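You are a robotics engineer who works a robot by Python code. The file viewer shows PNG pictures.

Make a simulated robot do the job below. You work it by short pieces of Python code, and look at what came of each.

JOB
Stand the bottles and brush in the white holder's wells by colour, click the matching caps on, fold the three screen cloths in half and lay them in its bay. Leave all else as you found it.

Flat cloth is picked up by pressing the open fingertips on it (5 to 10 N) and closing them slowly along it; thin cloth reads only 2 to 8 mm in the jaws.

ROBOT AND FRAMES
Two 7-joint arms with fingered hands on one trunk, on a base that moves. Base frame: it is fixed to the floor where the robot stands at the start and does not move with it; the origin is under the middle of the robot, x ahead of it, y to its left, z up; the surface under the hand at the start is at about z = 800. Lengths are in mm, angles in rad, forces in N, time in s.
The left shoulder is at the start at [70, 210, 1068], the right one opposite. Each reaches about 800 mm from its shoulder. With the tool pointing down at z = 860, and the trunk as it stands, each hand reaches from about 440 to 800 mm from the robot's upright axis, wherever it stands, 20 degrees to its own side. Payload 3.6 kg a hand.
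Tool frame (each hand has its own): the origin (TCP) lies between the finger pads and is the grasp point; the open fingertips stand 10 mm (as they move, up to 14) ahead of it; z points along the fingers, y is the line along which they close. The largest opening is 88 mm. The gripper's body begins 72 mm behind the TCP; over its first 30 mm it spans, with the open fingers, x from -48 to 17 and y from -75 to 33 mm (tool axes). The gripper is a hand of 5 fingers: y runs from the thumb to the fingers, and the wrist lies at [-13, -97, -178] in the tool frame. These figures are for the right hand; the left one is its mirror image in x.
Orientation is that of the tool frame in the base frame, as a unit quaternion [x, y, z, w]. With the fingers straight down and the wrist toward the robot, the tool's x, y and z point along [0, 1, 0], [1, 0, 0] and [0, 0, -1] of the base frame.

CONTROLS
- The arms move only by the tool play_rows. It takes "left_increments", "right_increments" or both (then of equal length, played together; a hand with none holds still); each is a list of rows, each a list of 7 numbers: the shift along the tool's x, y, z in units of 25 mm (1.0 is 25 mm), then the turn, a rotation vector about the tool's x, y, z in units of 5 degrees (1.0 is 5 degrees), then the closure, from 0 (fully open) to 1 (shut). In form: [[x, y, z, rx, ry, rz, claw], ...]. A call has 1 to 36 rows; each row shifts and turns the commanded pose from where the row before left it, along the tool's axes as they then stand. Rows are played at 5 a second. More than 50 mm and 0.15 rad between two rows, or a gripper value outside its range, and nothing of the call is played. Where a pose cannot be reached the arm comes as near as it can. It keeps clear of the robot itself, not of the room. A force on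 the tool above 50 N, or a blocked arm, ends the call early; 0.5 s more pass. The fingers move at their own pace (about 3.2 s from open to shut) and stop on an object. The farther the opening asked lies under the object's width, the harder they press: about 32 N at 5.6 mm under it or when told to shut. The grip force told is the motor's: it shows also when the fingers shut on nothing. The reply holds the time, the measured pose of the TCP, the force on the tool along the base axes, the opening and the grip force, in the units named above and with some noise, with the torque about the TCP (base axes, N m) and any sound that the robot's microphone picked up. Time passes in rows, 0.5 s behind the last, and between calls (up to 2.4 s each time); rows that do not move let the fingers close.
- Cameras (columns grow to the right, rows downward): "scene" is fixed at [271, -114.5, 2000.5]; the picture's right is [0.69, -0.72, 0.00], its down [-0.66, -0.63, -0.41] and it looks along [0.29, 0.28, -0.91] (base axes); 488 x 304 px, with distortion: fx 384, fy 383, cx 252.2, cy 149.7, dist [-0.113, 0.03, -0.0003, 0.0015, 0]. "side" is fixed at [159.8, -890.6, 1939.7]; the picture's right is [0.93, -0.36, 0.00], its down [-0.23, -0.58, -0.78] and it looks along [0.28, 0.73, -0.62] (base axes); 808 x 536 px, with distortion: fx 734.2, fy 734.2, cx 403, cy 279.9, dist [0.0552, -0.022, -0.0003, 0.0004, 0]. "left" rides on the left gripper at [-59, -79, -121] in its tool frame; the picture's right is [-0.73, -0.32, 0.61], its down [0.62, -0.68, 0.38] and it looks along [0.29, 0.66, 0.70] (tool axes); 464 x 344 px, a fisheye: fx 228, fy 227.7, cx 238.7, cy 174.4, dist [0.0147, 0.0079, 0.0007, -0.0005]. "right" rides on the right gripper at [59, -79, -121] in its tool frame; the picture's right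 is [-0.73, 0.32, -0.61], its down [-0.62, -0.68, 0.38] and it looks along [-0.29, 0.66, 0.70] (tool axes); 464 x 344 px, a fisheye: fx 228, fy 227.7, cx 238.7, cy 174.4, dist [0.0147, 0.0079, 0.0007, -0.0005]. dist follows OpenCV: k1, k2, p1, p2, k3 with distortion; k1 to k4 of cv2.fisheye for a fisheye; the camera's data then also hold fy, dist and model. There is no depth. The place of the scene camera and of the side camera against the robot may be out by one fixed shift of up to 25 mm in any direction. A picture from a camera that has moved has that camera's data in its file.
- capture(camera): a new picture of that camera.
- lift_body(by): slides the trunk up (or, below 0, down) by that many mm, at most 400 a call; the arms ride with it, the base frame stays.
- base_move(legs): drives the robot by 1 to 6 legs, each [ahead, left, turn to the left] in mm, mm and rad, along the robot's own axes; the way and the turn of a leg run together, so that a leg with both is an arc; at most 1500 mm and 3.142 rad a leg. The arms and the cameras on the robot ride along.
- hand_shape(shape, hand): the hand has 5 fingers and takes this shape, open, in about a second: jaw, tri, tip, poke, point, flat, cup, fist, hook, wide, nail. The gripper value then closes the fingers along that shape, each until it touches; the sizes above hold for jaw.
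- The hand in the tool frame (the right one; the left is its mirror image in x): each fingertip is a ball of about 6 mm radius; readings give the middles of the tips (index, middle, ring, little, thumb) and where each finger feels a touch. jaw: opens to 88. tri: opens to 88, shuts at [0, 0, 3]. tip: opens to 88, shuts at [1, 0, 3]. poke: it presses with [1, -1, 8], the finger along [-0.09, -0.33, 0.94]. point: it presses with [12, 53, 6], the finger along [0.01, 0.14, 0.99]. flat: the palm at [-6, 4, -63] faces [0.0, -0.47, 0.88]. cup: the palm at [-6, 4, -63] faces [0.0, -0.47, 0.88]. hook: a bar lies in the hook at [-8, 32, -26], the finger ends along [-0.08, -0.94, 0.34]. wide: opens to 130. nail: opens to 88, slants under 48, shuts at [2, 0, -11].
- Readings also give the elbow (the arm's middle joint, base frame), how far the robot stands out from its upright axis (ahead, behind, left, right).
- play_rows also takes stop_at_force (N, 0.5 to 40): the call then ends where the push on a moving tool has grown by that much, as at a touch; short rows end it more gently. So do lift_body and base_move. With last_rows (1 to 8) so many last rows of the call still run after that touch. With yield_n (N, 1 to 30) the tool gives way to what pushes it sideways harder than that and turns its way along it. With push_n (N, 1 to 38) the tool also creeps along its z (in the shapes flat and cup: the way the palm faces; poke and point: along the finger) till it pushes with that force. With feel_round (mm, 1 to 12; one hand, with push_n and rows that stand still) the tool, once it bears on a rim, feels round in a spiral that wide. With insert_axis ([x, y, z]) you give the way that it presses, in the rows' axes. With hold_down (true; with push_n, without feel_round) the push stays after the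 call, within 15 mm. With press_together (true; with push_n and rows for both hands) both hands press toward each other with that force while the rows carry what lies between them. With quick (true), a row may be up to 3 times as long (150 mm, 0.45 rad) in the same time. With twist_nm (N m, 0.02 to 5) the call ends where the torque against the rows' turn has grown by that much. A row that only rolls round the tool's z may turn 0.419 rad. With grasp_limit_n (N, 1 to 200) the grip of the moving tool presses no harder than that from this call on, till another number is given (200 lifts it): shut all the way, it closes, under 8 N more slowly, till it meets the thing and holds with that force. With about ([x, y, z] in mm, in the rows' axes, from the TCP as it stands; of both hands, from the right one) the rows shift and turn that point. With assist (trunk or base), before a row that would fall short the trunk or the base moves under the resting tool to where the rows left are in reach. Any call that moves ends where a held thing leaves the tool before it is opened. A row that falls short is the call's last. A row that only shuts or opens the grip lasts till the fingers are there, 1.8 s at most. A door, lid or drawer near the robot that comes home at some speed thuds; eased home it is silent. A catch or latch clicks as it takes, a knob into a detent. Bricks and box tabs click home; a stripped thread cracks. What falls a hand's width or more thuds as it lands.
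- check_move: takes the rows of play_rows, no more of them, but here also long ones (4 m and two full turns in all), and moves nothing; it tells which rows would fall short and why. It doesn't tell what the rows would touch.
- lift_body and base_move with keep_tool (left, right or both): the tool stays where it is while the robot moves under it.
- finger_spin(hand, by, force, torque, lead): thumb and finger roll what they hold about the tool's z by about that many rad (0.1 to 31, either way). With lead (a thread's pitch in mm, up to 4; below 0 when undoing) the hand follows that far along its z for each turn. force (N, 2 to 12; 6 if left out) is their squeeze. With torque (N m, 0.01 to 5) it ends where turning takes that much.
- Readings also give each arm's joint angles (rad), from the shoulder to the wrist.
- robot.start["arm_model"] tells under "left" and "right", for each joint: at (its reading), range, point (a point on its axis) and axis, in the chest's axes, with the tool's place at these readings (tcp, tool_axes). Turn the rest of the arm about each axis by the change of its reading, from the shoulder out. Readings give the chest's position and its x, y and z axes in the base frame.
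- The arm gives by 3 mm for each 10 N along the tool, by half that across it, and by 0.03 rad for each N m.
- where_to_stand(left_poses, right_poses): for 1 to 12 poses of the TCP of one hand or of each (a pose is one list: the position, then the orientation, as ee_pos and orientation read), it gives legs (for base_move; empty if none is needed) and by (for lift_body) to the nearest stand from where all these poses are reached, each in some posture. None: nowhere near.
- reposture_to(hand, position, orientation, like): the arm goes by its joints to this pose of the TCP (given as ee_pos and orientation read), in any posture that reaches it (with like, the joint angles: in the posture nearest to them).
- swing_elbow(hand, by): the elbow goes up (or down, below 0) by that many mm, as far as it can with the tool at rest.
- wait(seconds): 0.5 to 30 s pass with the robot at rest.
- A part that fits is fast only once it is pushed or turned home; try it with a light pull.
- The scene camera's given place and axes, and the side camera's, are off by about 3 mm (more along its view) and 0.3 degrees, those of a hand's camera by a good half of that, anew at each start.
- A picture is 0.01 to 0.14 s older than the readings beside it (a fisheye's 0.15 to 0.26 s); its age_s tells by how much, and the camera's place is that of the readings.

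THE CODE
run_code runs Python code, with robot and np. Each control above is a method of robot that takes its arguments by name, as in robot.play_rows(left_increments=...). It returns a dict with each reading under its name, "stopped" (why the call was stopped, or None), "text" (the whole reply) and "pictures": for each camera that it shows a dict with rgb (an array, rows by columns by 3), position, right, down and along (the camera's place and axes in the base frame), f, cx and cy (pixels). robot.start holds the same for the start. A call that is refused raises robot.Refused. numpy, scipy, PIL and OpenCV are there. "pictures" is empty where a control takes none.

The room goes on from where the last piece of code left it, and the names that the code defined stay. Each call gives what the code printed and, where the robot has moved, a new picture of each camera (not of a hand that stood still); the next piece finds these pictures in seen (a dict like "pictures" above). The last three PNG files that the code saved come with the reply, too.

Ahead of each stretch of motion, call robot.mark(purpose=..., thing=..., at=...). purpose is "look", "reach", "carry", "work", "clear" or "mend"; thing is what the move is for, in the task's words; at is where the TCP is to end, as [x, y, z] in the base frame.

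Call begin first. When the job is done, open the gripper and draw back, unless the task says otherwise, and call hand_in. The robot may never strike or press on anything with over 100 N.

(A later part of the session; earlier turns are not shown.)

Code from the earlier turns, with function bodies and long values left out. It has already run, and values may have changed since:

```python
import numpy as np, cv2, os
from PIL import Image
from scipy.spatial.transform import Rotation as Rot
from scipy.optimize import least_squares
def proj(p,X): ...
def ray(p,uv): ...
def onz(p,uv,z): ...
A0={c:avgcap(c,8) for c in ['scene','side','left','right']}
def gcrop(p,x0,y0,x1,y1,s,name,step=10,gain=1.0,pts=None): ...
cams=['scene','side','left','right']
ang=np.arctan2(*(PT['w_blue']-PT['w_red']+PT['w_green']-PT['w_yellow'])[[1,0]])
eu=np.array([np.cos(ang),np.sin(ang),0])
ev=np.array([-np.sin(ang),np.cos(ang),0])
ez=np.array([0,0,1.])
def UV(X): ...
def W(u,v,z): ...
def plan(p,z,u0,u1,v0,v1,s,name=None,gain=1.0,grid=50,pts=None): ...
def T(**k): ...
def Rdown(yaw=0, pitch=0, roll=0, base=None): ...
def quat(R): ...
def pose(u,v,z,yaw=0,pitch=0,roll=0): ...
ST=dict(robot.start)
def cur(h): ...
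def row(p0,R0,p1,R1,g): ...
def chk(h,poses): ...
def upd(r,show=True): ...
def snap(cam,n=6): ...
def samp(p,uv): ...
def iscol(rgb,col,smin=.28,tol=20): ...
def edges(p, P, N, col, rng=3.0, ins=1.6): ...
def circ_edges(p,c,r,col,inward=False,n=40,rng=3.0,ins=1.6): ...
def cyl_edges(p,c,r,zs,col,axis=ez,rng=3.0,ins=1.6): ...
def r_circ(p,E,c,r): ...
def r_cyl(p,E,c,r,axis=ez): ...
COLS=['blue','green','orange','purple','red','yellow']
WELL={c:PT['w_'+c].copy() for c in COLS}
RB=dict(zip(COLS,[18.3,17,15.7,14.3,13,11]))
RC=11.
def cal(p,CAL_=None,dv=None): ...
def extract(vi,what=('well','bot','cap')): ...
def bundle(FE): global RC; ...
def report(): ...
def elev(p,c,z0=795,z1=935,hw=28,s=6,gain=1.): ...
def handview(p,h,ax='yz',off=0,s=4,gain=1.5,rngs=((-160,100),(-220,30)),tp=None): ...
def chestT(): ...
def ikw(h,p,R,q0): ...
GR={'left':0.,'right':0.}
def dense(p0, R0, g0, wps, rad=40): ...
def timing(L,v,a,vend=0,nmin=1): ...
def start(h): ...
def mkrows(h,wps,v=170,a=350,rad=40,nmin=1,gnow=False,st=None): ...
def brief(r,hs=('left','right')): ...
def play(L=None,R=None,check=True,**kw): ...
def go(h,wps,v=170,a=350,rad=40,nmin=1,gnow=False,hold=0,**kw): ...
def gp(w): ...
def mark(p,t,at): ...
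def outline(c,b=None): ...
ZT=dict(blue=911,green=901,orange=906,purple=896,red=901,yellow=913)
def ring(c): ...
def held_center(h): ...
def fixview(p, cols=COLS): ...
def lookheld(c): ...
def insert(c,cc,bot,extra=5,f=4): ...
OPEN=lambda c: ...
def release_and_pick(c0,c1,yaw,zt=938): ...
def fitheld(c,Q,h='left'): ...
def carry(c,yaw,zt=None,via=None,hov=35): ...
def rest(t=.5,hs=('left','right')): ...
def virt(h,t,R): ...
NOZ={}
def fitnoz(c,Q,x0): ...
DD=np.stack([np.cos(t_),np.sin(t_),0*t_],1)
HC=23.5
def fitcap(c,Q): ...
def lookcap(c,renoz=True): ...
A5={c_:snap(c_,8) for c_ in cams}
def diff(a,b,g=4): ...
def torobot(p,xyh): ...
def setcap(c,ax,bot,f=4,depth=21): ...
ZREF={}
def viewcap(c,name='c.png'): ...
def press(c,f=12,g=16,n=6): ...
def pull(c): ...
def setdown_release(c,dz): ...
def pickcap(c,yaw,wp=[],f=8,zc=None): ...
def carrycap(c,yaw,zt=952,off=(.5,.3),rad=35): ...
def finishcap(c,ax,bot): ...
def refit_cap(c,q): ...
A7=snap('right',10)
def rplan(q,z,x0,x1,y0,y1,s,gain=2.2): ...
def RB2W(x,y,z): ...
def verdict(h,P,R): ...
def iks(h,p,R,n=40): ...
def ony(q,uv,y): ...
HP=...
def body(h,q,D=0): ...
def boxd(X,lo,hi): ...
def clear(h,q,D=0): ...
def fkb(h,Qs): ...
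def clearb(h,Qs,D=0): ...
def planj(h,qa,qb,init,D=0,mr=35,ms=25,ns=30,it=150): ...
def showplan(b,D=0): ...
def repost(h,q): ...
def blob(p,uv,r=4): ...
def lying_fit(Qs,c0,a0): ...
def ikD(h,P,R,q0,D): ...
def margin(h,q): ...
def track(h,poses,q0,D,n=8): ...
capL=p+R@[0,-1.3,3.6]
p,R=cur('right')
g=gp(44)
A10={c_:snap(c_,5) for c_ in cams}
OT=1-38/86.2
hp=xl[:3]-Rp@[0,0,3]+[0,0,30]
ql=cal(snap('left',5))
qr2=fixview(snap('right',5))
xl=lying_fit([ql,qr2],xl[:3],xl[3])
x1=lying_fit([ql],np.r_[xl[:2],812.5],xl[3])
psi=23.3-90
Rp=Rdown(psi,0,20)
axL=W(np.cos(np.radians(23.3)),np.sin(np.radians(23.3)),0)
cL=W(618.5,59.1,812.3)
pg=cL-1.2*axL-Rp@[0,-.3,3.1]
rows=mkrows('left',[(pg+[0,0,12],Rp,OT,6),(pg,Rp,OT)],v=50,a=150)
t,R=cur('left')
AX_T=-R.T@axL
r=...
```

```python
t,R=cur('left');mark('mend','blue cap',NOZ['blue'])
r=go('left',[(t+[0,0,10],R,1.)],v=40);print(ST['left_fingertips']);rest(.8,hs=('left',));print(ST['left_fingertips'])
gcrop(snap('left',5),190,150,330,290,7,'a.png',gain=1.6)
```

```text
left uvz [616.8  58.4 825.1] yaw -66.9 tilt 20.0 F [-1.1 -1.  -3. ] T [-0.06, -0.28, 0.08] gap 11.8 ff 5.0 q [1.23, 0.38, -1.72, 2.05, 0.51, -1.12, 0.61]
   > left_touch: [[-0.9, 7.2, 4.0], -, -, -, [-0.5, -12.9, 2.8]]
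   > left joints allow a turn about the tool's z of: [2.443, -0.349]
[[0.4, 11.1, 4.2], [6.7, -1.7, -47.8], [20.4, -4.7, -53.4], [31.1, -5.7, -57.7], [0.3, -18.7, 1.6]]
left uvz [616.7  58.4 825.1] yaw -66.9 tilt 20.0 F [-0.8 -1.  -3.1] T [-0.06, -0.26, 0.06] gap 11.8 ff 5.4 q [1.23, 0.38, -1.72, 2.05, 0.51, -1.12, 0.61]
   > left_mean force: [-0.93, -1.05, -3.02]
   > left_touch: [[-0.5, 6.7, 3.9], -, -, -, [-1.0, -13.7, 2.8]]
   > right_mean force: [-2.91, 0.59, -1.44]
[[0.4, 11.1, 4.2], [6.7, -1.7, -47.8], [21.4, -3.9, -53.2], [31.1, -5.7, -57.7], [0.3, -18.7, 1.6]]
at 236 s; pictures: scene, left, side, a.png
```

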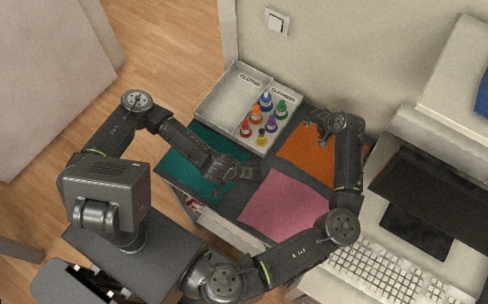

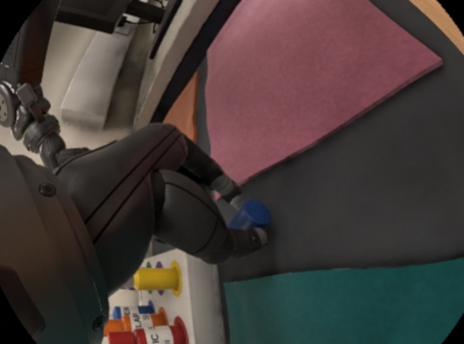

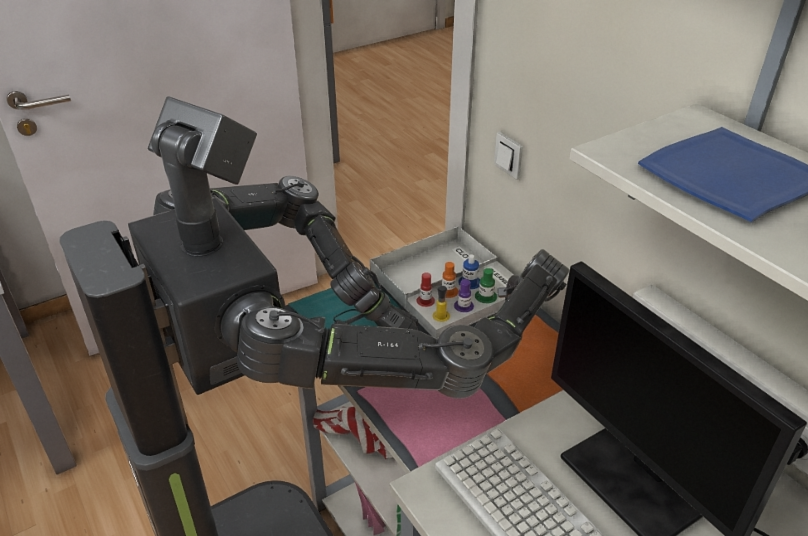

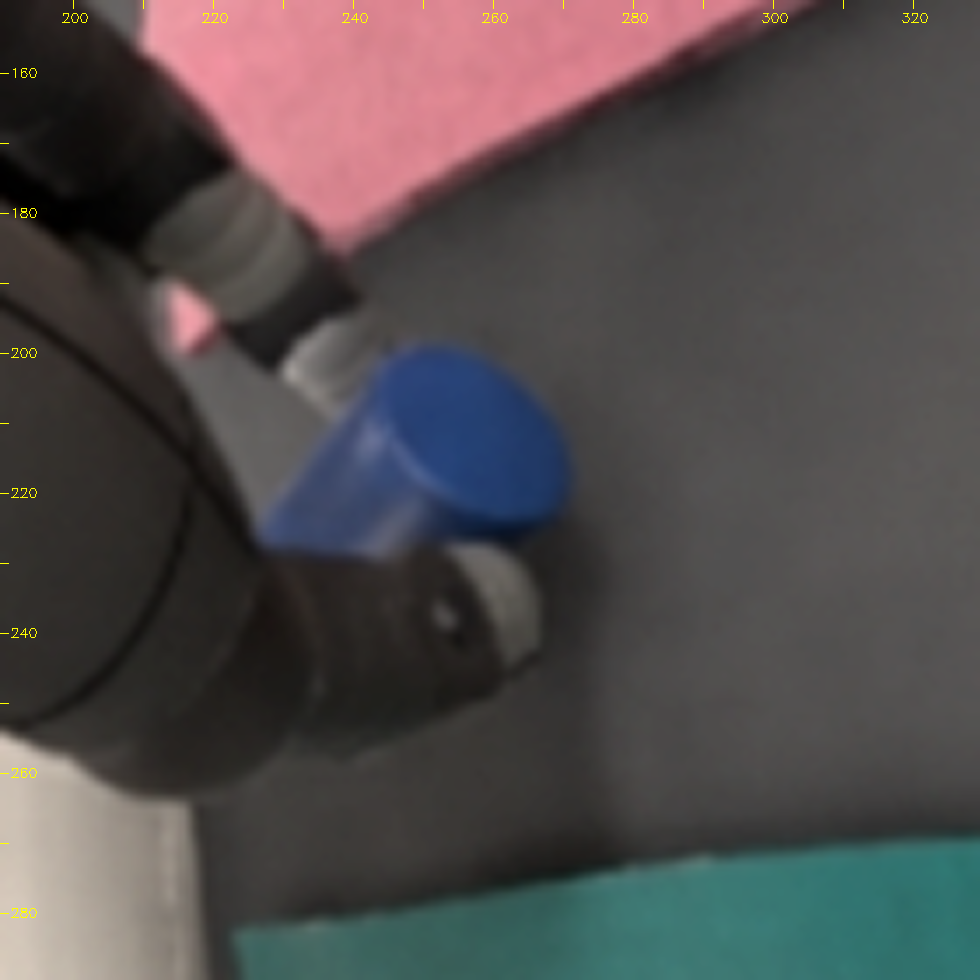

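```python
CT=np.array([.3,-3.6,2.9])-1.2*AX_T   # cap centre in the left tool frame
Rn=Rdown(-3,0,-70);print((Rn@AX_T).round(2))
tp=NOZ['blue']+[0,0,9+HC/2]-Rn@CT
t,R=cur('left')
wp=[(t+[0,0,40]+W(0,10,0),R,1.,30),(W(690,190,950),Rdown(-45,0,-10),1.,70),(W(820,200,985),Rdown(-15,0,-55),1.,50),(tp+[0,0,25],Rn,1.,15),(tp,Rn,1.)]
def bottle_clear(h,wp,extra=[]):
    out,S=dense(*cur(h),0,wp);R0=cur(h)[1];w=[]
    for y in out:
        R_=Rot.from_rotvec(y[3:6]).as_matrix()@R0;X=y[:3]+(HP[:,:3]*([-1,1,1] if h=='left' else 1))@R_.T;d=9e9
        for c in COLS:
            for r_,zt in((RB[c],ZT[c]-18),(10.5 if c!='blue' else 7,ZT[c]+(7 if c!='blue' else 2))):
                dh=np.maximum(0,np.linalg.norm(X[:,:2]-WELL[c][:2],axis=1)-r_);dz=np.maximum(0,X[:,2]-zt);d=min(d,(np.hypot(dh,dz)-HP[:,3]).min())
        w.append(d)
    return np.round(w[::8])
print(bottle_clear('left',wp))
mark('mend','blue cap',tp-[0,0,26])
r=go('left',wp,v=130,a=250);rest(hs=('left',));print(ST['left_fingertips'],UV(ST['left_elbow']))
def fitcap2(c,Q,h,ct,axt):
    t,R=cur(h);c0=t+R@ct;a0=R@axt;x=np.zeros(5+len(Q))
    def model(x):
        ax=a0+x[2]*eu+x[3]*ev;ax/=np.linalg.norm(ax);cc=c0+x[0]*eu+x[1]*ev+x[4]*ez;return cc,ax,cc-ax*HC/2,cc+ax*HC/2
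    def r_c(q,E,c_,ax,r):
        R_=ray(q,E);X=q['position']+R_*(((c_-q['position'])@ax)/(R_@ax))[:,None]
        D=X-c_;D/=np.linalg.norm(D,axis=1)[:,None];P=proj(q,c_+r*D);T_=proj(q,c_+r*D+.1*np.cross(ax,D))-P;N=np.stack([T_[:,1],-T_[:,0]],1);N/=np.linalg.norm(N,axis=1)[:,None]
        return ((E-P)*N).sum(1)
    for it in range(4):
        cc,ax,bot,top=model(x);rg=4 if it<2 else 2
        Es=[cyl_edges(q,cc,RC,np.arange(-10,10.1,1.25),c,axis=ax,rng=rg) for q in Q];Eb=[];Et=[]
        for q in Q:
            for ce,sg,out in((bot,1,Eb),(top,-1,Et)):
                E=circ_edges(q,ce,RC,c,n=48,rng=rg)
                if len(E):
                    X=onz(q,E,ce[2])-ce;w=q['position']-ce;w[2]=0;E=E[sg*(X@w)/np.linalg.norm(X,axis=1)/np.linalg.norm(w)>.2]
                out.append(E)
        def f(x):
            cc,ax,bot,top=model(x);o=[x[:2]/2,x[2:4]/.06,x[4:5]/2,x[5:]/.2]
            for i,q in enumerate(Q):
                if len(Es[i]):o.append(r_cyl(q,Es[i],cc,RC+x[5+i],ax)/.4)
                if len(Eb[i]):o.append(r_c(q,Eb[i],bot,ax,RC+x[5+i])/.4)
                if len(Et[i]):o.append(r_c(q,Et[i],top,ax,RC+x[5+i])/.4)
            return np.concatenate(o)
        x=least_squares(f,x,loss='cauchy').x
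    return model(x)+([np.vstack(e) for e in zip(Es,Eb,Et)],x)
_fc=fitcap
fitcap=lambda c,Q:fitcap2(c,Q,'left',CT,AX_T)
if not r['stopped']: cc,ax,bot,Q=lookcap('blue')
```

```text
[0. 0. 1.]
[81. 80. 80. 77. 68. 54. 45. 41. 28. 35. 47. 48. 57. 60. 48. 42. 39. 37. 33. 25. 22. 18.]
left uvz [872.4 162.2 936.6] yaw -3.0 tilt 69.8 F [0.4 1.1 3.5] T [0.43, 0.21, -0.17] gap 11.8 ff 5.1 q [1.03, 0.51, -1.06, 1.14, 2.03, -0.5, 0.32]
   > left_touch: [[-0.2, 7.2, 4.2], -, -, -, [0.0, -12.8, 3.1]]
   > left joints allow a turn about the tool's z of: [0.698, -1.396]
left uvz [872.4 162.3 936.7] yaw -3.0 tilt 69.7 F [0.3 1.  3.4] T [0.44, 0.21, -0.13] gap 11.8 ff 5.1 q [1.03, 0.51, -1.06, 1.14, 2.03, -0.5, 0.32]
   > left_mean force: [0.14, 1.3, 3.46]
   > left_touch: [[0.4, 7.0, 3.8], -, -, -, [0.2, -13.3, 2.8]]
   > right_mean force: [-2.58, 1.05, -1.43]
[[0.4, 11.1, 4.2], [6.7, -1.7, -47.8], [21.4, -3.9, -53.2], [31.1, -5.7, -57.7], [0.3, -18.7, 1.6]] [ 515.4  460.  1005. ]
dv [array([ 0.1, -1. ,  0.1, -1.8,  0.4,  0.8]), array([-0.3, -0.2, -0.1, -0.6,  0.3,  1. ])]
cap off [-0.4 -1.7  0.4] tilt [-0.6 -4.1] n [30, 73] bottom-nozzle [-0.4 -1.1 10.3]
at 243 s; pictures: scene, left, side, c.png
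```

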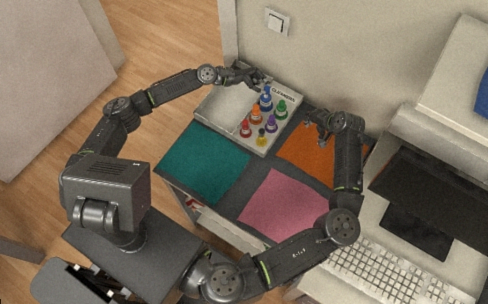

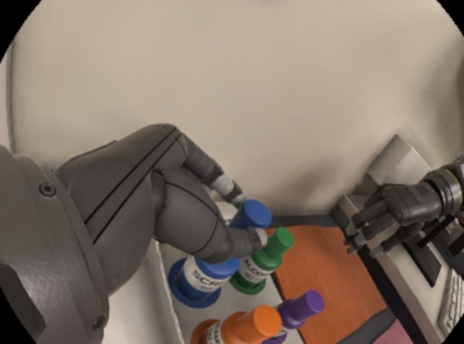

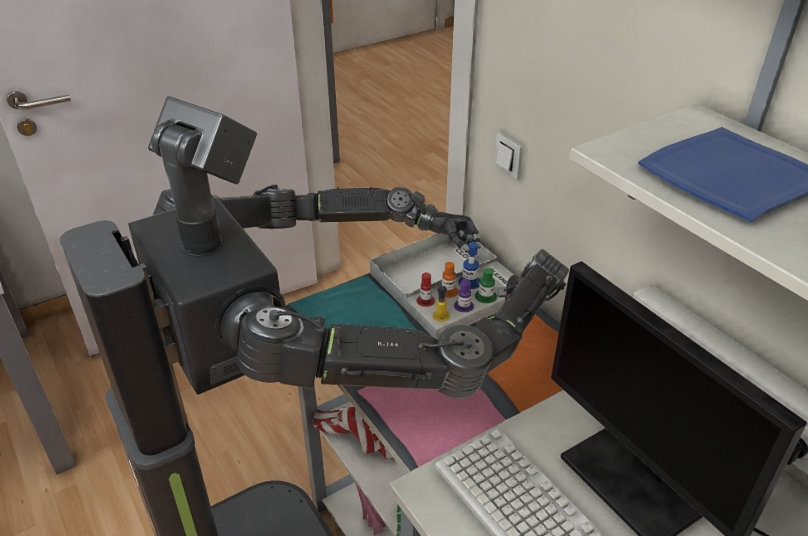

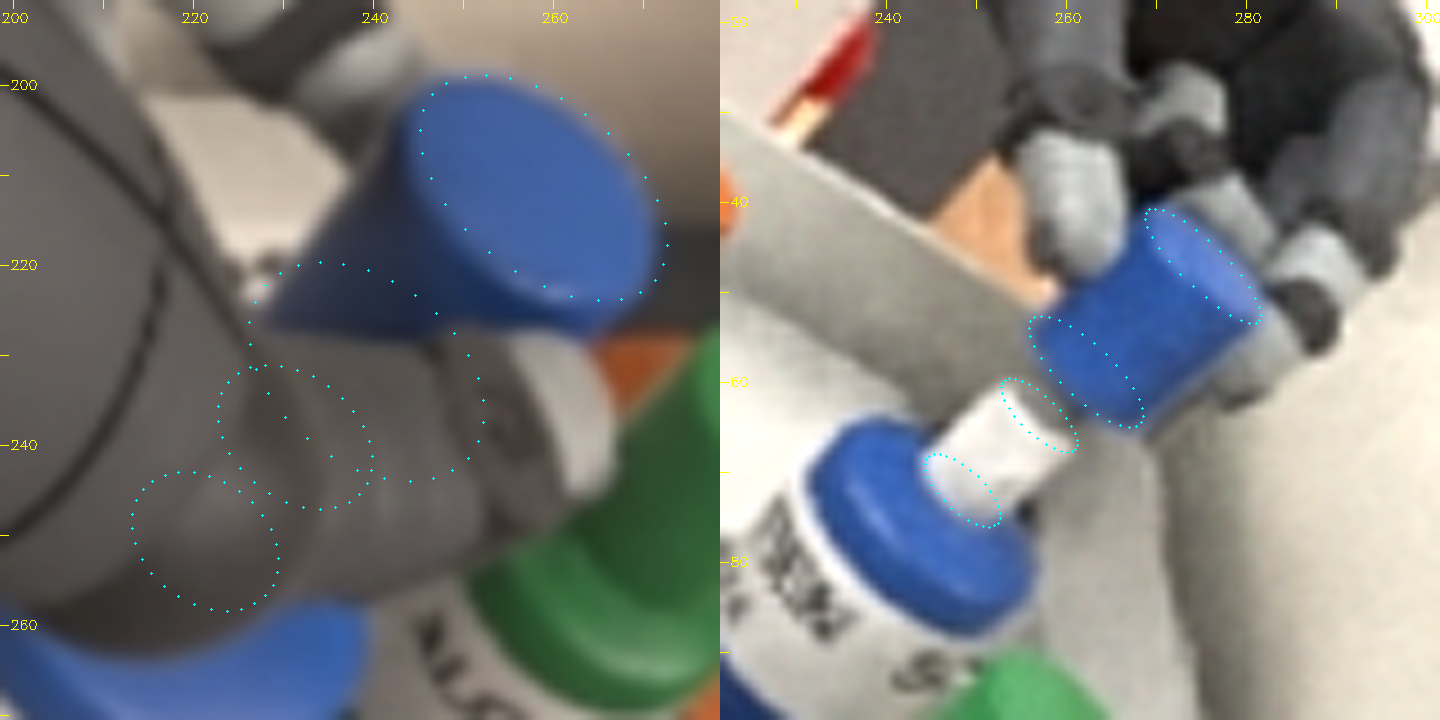

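```python
def r_c(q,E,c_,ax,r):
    R_=ray(q,E);X=q['position']+R_*(((c_-q['position'])@ax)/(R_@ax))[:,None]
    D=X-c_;D/=np.linalg.norm(D,axis=1)[:,None];P=proj(q,c_+r*D);T_=proj(q,c_+r*D+.1*np.cross(ax,D))-P;N=np.stack([T_[:,1],-T_[:,0]],1);N/=np.linalg.norm(N,axis=1)[:,None]
    return ((E-P)*N).sum(1)
t,R=cur('left');c0=t+R@CT;a0=R@AX_T
def model(x):
    ax=a0+x[2]*eu+x[3]*ev;ax/=np.linalg.norm(ax);cc=c0+x[0]*eu+x[1]*ev+x[4]*ez;return cc,ax,cc-ax*HC/2,cc+ax*HC/2
x=np.array([-.3,-.5,0,0,0.])
for it in range(4):
    cc,ax,bot,top=model(x);ql,qr_=Q
    El=circ_edges(ql,top,RC,None,n=60,rng=2.5);Sl=cyl_edges(ql,cc,RC,np.arange(-9,9.1,1.),None,axis=ax,rng=2.5);Sl=Sl[(Sl[:,0]<246)&(Sl[:,1]<225)]
    Sr=cyl_edges(qr_,cc,RC,np.arange(-10,10.1,1.),'blue',axis=ax,rng=2);Br=circ_edges(qr_,bot,RC,'blue',n=48,rng=2);Tr=circ_edges(qr_,top,RC,None,n=48,rng=1.5)
    w=qr_['position']-bot;w[2]=0;Br=Br[((onz(qr_,Br,bot[2])-bot)@w)>0]
    def f(x):
        cc,ax,bot,top=model(x);return np.r_[r_c(ql,El,top,ax,RC)/.5,r_cyl(ql,Sl,cc,RC,ax)/.4,r_cyl(qr_,Sr,cc,RC,ax)/.3,r_c(qr_,Br,bot,ax,RC)/.3,r_c(qr_,Tr,top,ax,RC)/.5,x[:2]/2,x[2:4]/.06,x[4]/2]
    x=least_squares(f,x,loss='cauchy').x
cc,ax,bot,top=model(x);print(x.round(2),'tilt',np.degrees([ax@eu,ax@ev]).round(1),'bottom-nozzle',UV(bot)-UV(NOZ['blue']),len(El),len(Sl),len(Sr),len(Br))
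xn,_=fitnoz('blue',[qr_,fixview(A10['left'])],NOZ['blue']);print('nozzle now',UV(xn[:3])-UV(NOZ['blue']))
ims=[]
for q,g in zip(Q,(1.5,2.0)):
    u,v=proj(q,cc)[0].astype(int);gcrop(q,u-35,v-35,u+35,v+35,10,'t.png',gain=g,pts=np.vstack([proj(q,bot+RC*DD),proj(q,top+RC*DD),proj(q,xn[:3]+7*DD)]));ims.append(np.array(Image.open('t.png')));os.remove('t.png')
Image.fromarray(np.hstack(ims)).save('c.png')
```

```text
[-0.5 -1.4 -0.   0.   0.3] tilt [-1.8  0.2] bottom-nozzle [-0.2 -1.6 10.2] 60 19 42 24
nozzle now [-0.3  0.3  0.2]
at 243 s; pictures: c.png
```

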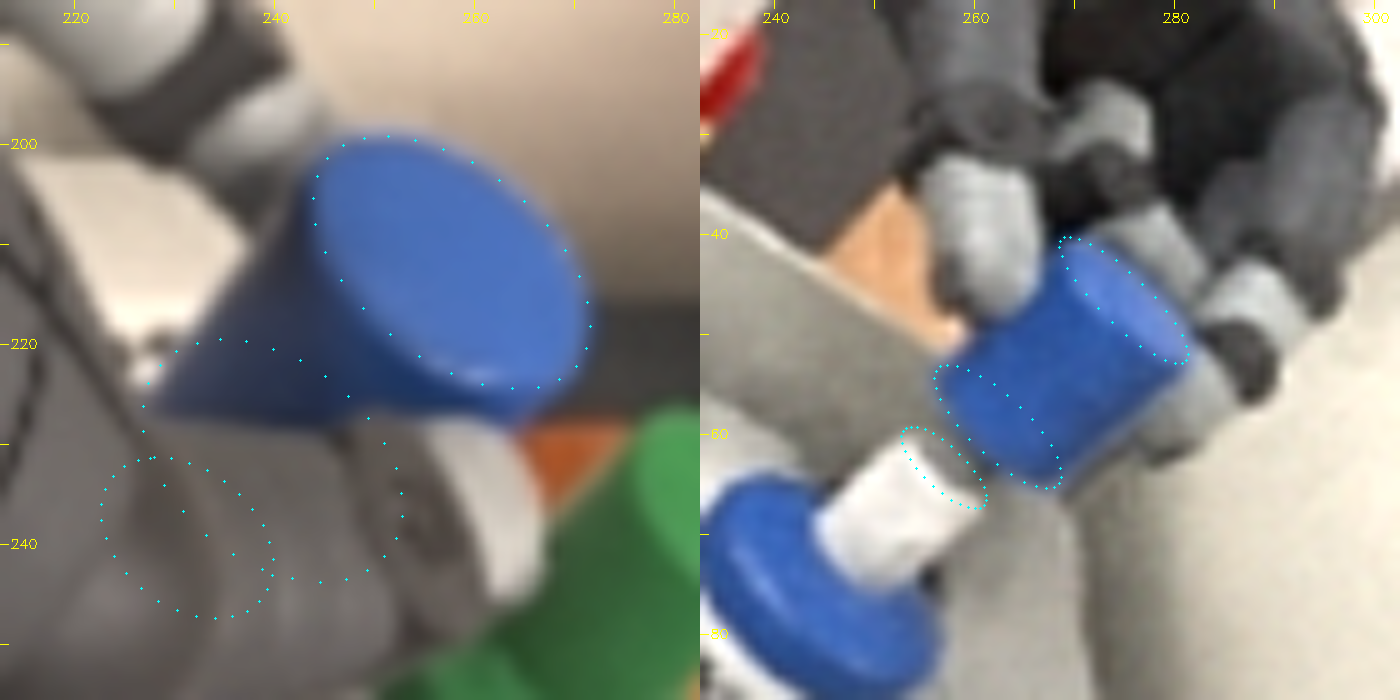

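```python
p,R=cur('left');v=np.cross(ax,ez);M=Rot.from_rotvec(v*.8).as_matrix();R1=M@R
p1=NOZ['blue']+W(-.1,.1,3.)+M@(p-bot);ZREF['blue']=p1[2]-3
mark('mend','blue cap',p1-[0,0,20])
r=go('left',[(p1,R1,1.,2),(p1-[0,0,23],R1,1.)],v=14,a=100,stop_at_force=3)
print('depth',(cur('left')[0][2]-ZREF['blue']).round(1),ST['left_fingertips'])
def viewblue():
    q=fixview(snap('right',5));u,v=proj(q,NOZ['blue'])[0].astype(int)
    gcrop(q,u-45,v-35,u+45,v+55,9,'c.png',gain=2,pts=np.vstack([proj(q,NOZ['blue']+RC*DD-[0,0,17.5]),proj(q,NOZ['blue']+RC*DD+[0,0,6])]))
viewblue()
```

```text
STOPPED: stopped in row 12 (left hand): the force on the tool changed by as much as was asked; the commanded pose now lies on the row's line, as far along as the tool got
left uvz [873.3 163.9 909.1] yaw -2.9 tilt 69.8 F [-0.2 -0.2  2. ] T [0.02, -0.0, 0.04] gap 14.1 ff 5.1 q [0.98, 0.47, -1.01, 1.07, 2.05, -0.54, 0.23]
   > left_touch: [[0.3, 6.1, 3.4], -, -, -, [-2.3, -14.1, 2.9]]
   > left joints allow a turn about the tool's z of: [0.698, -1.396]
   > stopped in row 12 (left hand): the force on the tool changed by as much as was asked; the commanded pose now lies on the row's line, as far along as the tool got
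depth -17.3 [[-0.3, 10.6, 2.7], [6.7, -1.7, -47.8], [21.4, -3.9, -53.2], [31.1, -5.7, -57.7], [-0.8, -18.3, 3.1]]
at 246 s; pictures: scene, left, side, c.png
```

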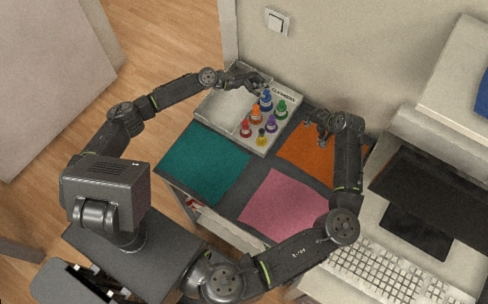

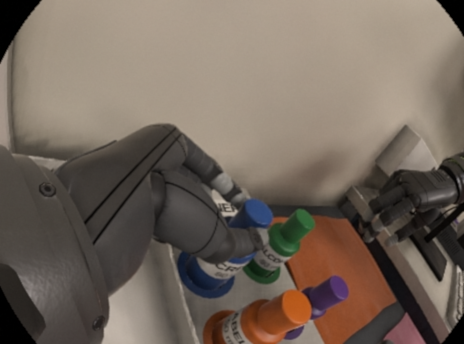

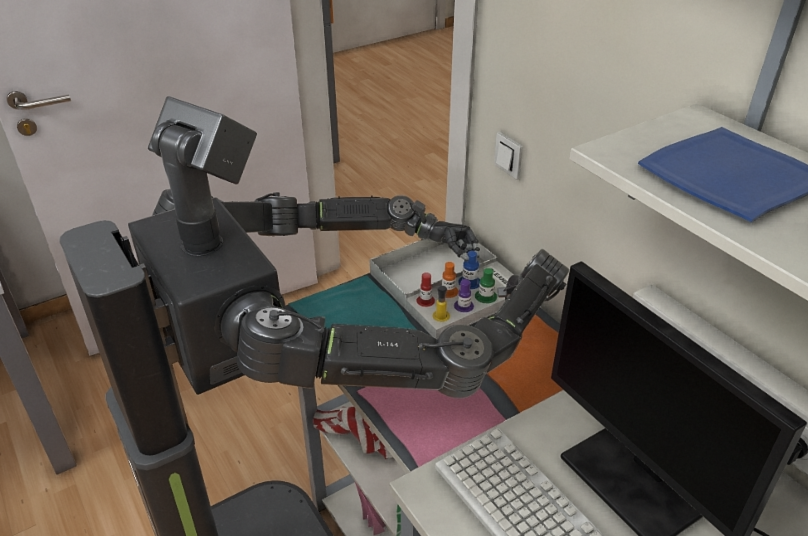

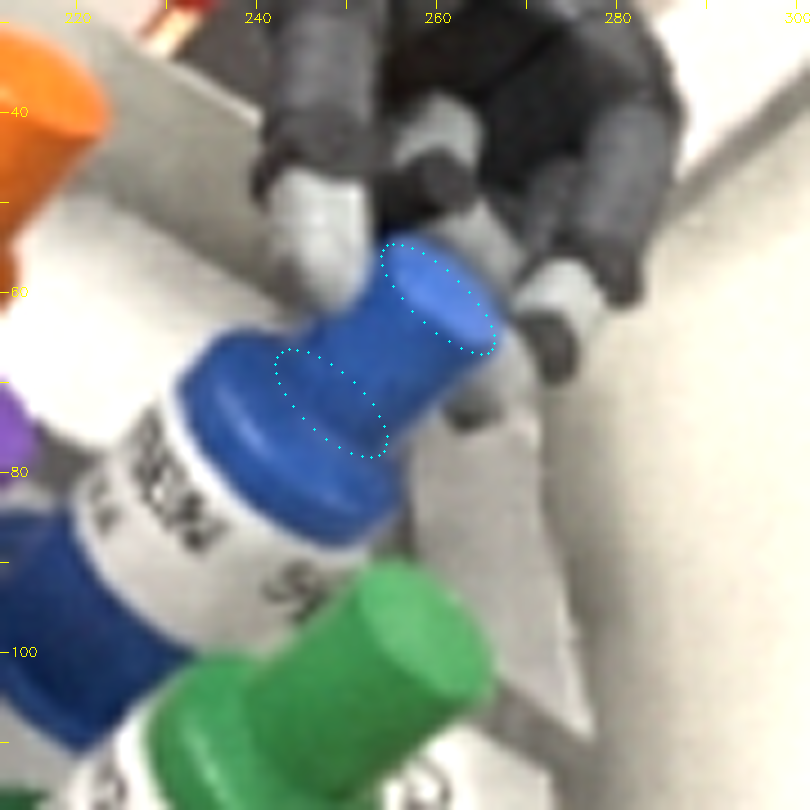

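```python
p,R=cur('left');mark('work','blue cap',p-[0,0,2])
try:
    r=play(L=[[0]*6+[1.]]*7,push_n=12,insert_axis=(R.T@[0,0,-1.]).tolist(),grasp_limit_n=15)
except robot.Refused as e:
    print('refused',e)
print('depth',(cur('left')[0][2]-ZREF['blue']).round(1),ST['left_fingertips'])
viewblue()
```

```text
left uvz [872.9 164.3 905. ] yaw -3.0 tilt 70.0 F [-0.3  0.3  9.8] T [-0.04, -0.0, 0.0] gap 11.1 ff 14.9 q [0.97, 0.46, -1.0, 1.05, 2.06, -0.54, 0.2]
   > left_mean force: [-0.44, 0.1, 6.82]
   > left_touch: [[-1.8, 7.6, 4.4], -, -, -, [-3.1, -12.3, 2.3]]
   > right_mean force: [-2.77, 0.2, -1.37]
   > left joints allow a turn about the tool's z of: [0.698, -1.396]
   > heard: snap
depth -21.4 [[-1.5, 9.9, 4.2], [6.8, -1.7, -48.9], [21.2, -3.1, -54.6], [31.2, -3.5, -59.0], [-3.5, -17.5, 3.1]]
at 248 s; pictures: scene, left, side, c.png
```

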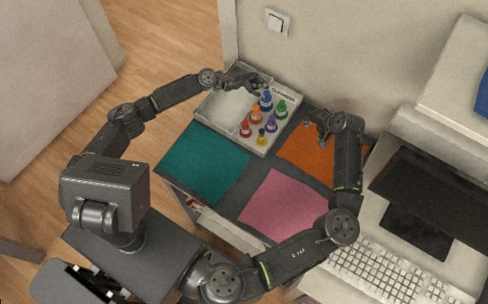

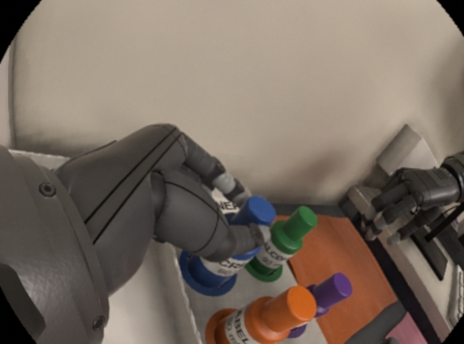

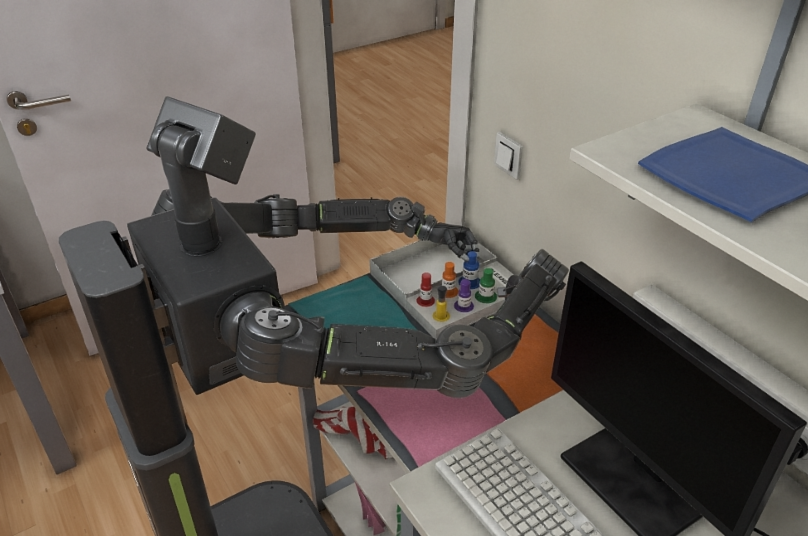

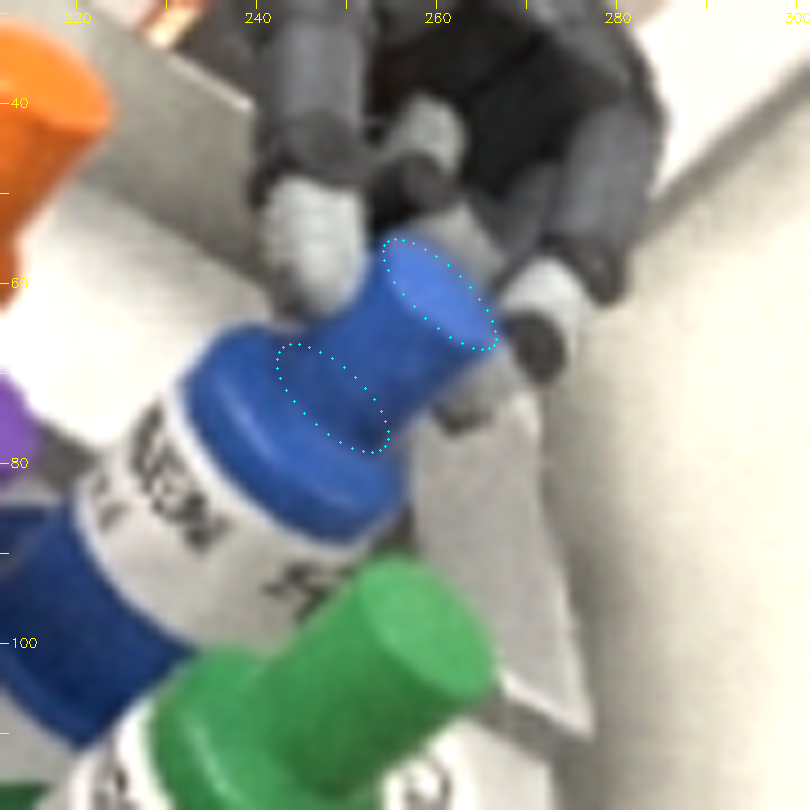

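```python
p,R=cur('left');mark('work','blue cap',p+[0,0,7])
go('left',[(p+[0,0,12],R,1.)],v=25,a=100,grasp_limit_n=8);rest(hs=('left',));print('rise',(cur('left')[0]-p)[2].round(1),ST['left_fingertips'])
viewblue()
```

```text
left uvz [872.6 163.6 912.9] yaw -2.9 tilt 69.8 F [-0.4 -0.5 -1.5] T [-0.05, -0.01, 0.03] gap 10.2 ff 8.0 q [0.98, 0.48, -1.02, 1.09, 2.04, -0.53, 0.26]
   > left_touch: [[-1.8, 7.2, 3.8], -, -, -, [0.0, -12.8, 2.9]]
   > left joints allow a turn about the tool's z of: [0.698, -1.396]
left uvz [872.7 163.8 913.1] yaw -2.9 tilt 69.8 F [-0.5 -0.5 -1.4] T [-0.04, -0.01, 0.06] gap 10.5 ff 8.4 q [0.98, 0.48, -1.02, 1.09, 2.04, -0.53, 0.25]
   > left_mean force: [-0.32, -0.56, -1.34]
   > left_touch: [[-2.3, 6.5, 4.4], -, -, -, [0.0, -12.5, 3.0]]
   > right_mean force: [-2.58, 0.97, -0.85]
rise 8.1 [[-1.5, 9.9, 4.2], [6.8, -1.7, -48.9], [21.2, -3.1, -54.6], [31.2, -3.5, -59.0], [0.1, -17.4, 3.0]]
at 249 s; pictures: scene, left, side, c.png
```

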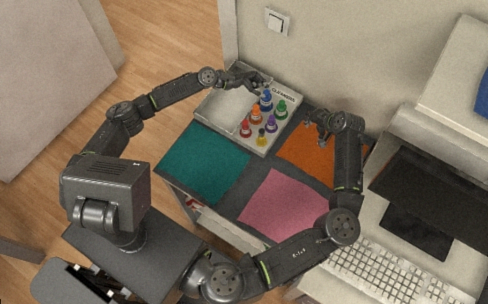

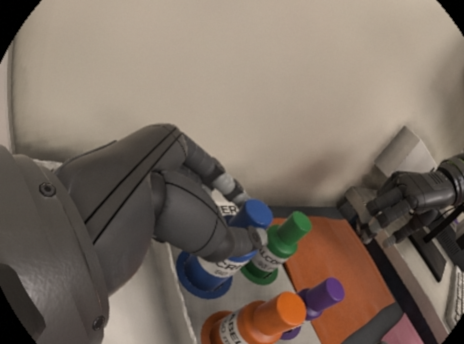

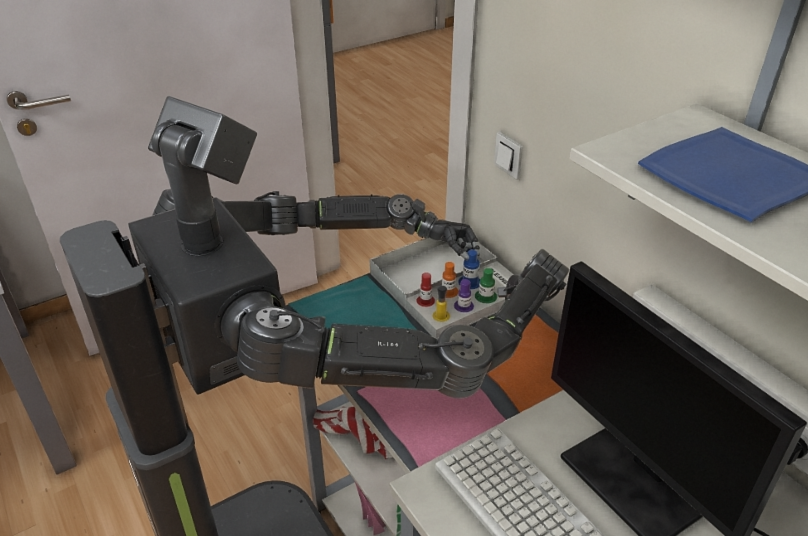

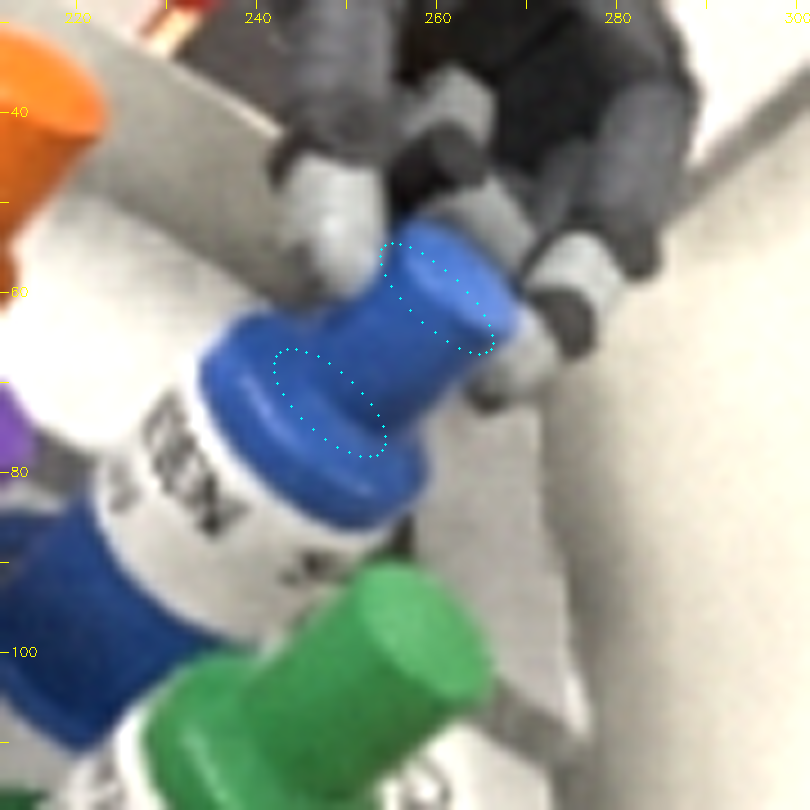

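```python
p,R=cur('left');mark('clear','blue cap',p-[0,0,5])
rows=mkrows('left',[(p-[0,0,5],R,1.)],v=20,a=100);OT=1-40/86.2
play(L=rows+[[0]*6+[OT]])
CH=dict(teal=(165,195,.35),pink=(325,352,.22),orange=(12,32,.6))
def clothmask(im,c):
    h=cv2.cvtColor(im.astype(np.float32)/255,cv2.COLOR_RGB2HSV);a,b,s=CH[c]
    return ((h[...,0]>a)&(h[...,0]<b)&(h[...,1]>s)&(h[...,2]>.08)).astype(np.uint8)
def outline_uv(p,c,z,box=(430,1000,-260,400),s=2):
    im=plan(p,z,*box,s,grid=0);m=cv2.morphologyEx(clothmask(im,c),cv2.MORPH_OPEN,np.ones((5,5),np.uint8))
    cs,_=cv2.findContours(m,cv2.RETR_EXTERNAL,cv2.CHAIN_APPROX_NONE);k=max(cs,key=cv2.contourArea)[:,0].astype(float)
    return np.stack([box[1]-k[:,1]/s,box[3]-k[:,0]/s],1),m.sum()/s/s
A11=snap('scene',10);ps=cal(A11)
S5=cal(A8S) if 'A8S' in globals() else None
for c,src in(('teal',ps),('pink',cal(A5['scene'])),('orange',cal(A0['scene']))):
    o,ar=outline_uv(src,c,805);print(c,round(ar))
    u0,u1=o[:,0].min(),o[:,0].max()
    for u in(u0+30,(u0+u1)/2,u1-30):
        k=np.abs(o[:,0]-u)<1;print('   u',round(u),'v',o[k,1].min(),o[k,1].max(),'mid',(o[k,1].min()+o[k,1].max())/2)
    vm=(o[:,1].min()+o[:,1].max())/2;k=np.abs(o[:,1]-vm)<1;print('   at v',vm,'u',o[k,0].min(),o[k,0].max())
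plan(cal(A7),805,450,720,90,370,4,'a.png',gain=2)
plan(ps,805,430,1000,-260,400,2,'b.png',gain=1.2)
```

```text
left uvz [873.2 164.1 907.7] yaw -2.9 tilt 69.8 F [ 0.1 -0.3  0. ] T [0.0, 0.0, 0.01] gap 41.7 ff 0.1 q [0.97, 0.47, -1.0, 1.07, 2.04, -0.54, 0.23]
   > left joints allow a turn about the tool's z of: [0.698, -1.396]
teal 51744
   u 504 v 109.5 351.5 mid 230.5
   u 586 v 100.5 351.0 mid 225.75
   u 667 v 103.5 348.0 mid 225.75
   at v 226.0 u 483.5 697.0
pink 2025
Traceback (most recent call last):
  File "code87", line 19, in <module>
    k=np.abs(o[:,0]-u)<1;print('   u',round(u),'v',o[k,1].min(),o[k,1].max(),'mid',(o[k,1].min()+o[k,1].max())/2)
                                                   ~~~~~~~~~~^^
ValueError: zero-size array to reduction operation minimum which has no identity
at 252 s; pictures: scene, left, side
```

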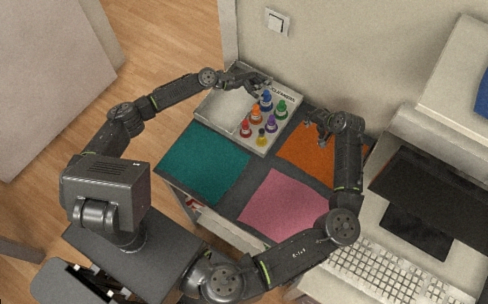

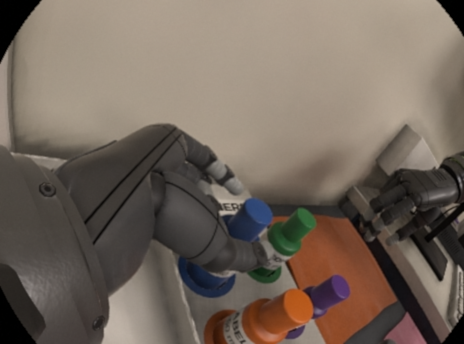

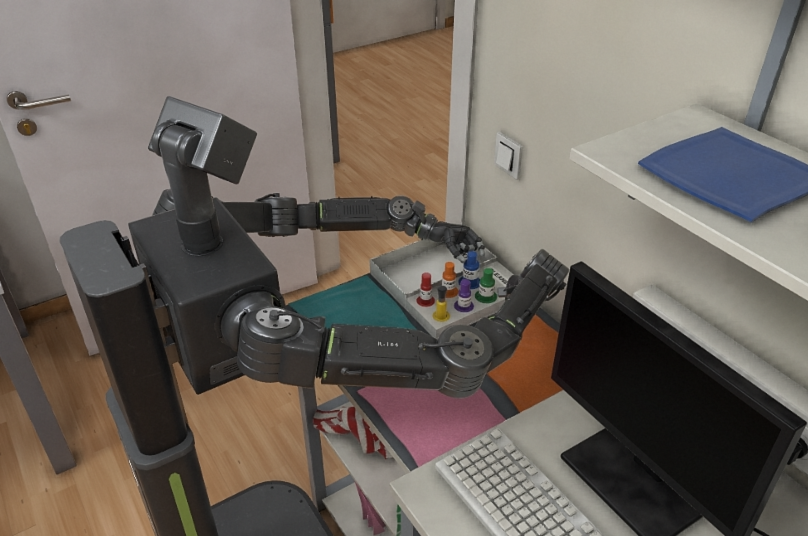

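```python
import inspect
from PIL import Image
ps=snap('scene'); pd=snap('side')
print(type(ps), ps.keys() if isinstance(ps,dict) else None)
Image.fromarray(np.clip(ps['rgb'],0,255).astype(np.uint8)).resize((1464,912),Image.BICUBIC).save('scene.png')
Image.fromarray(np.clip(pd['rgb'],0,255).astype(np.uint8)).resize((1616,1072),Image.BICUBIC).save('side.png')
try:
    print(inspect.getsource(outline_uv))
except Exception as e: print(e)
```

```text
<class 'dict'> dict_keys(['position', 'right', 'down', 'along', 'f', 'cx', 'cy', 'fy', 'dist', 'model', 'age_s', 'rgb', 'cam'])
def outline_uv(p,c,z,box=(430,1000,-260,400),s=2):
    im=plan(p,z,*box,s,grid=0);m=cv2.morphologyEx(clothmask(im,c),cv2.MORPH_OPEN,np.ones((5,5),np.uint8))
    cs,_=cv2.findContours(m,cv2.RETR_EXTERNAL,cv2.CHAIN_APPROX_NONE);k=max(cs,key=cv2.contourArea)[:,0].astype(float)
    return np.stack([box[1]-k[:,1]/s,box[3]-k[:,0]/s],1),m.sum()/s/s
at 252 s; pictures: scene.png, side.png
```

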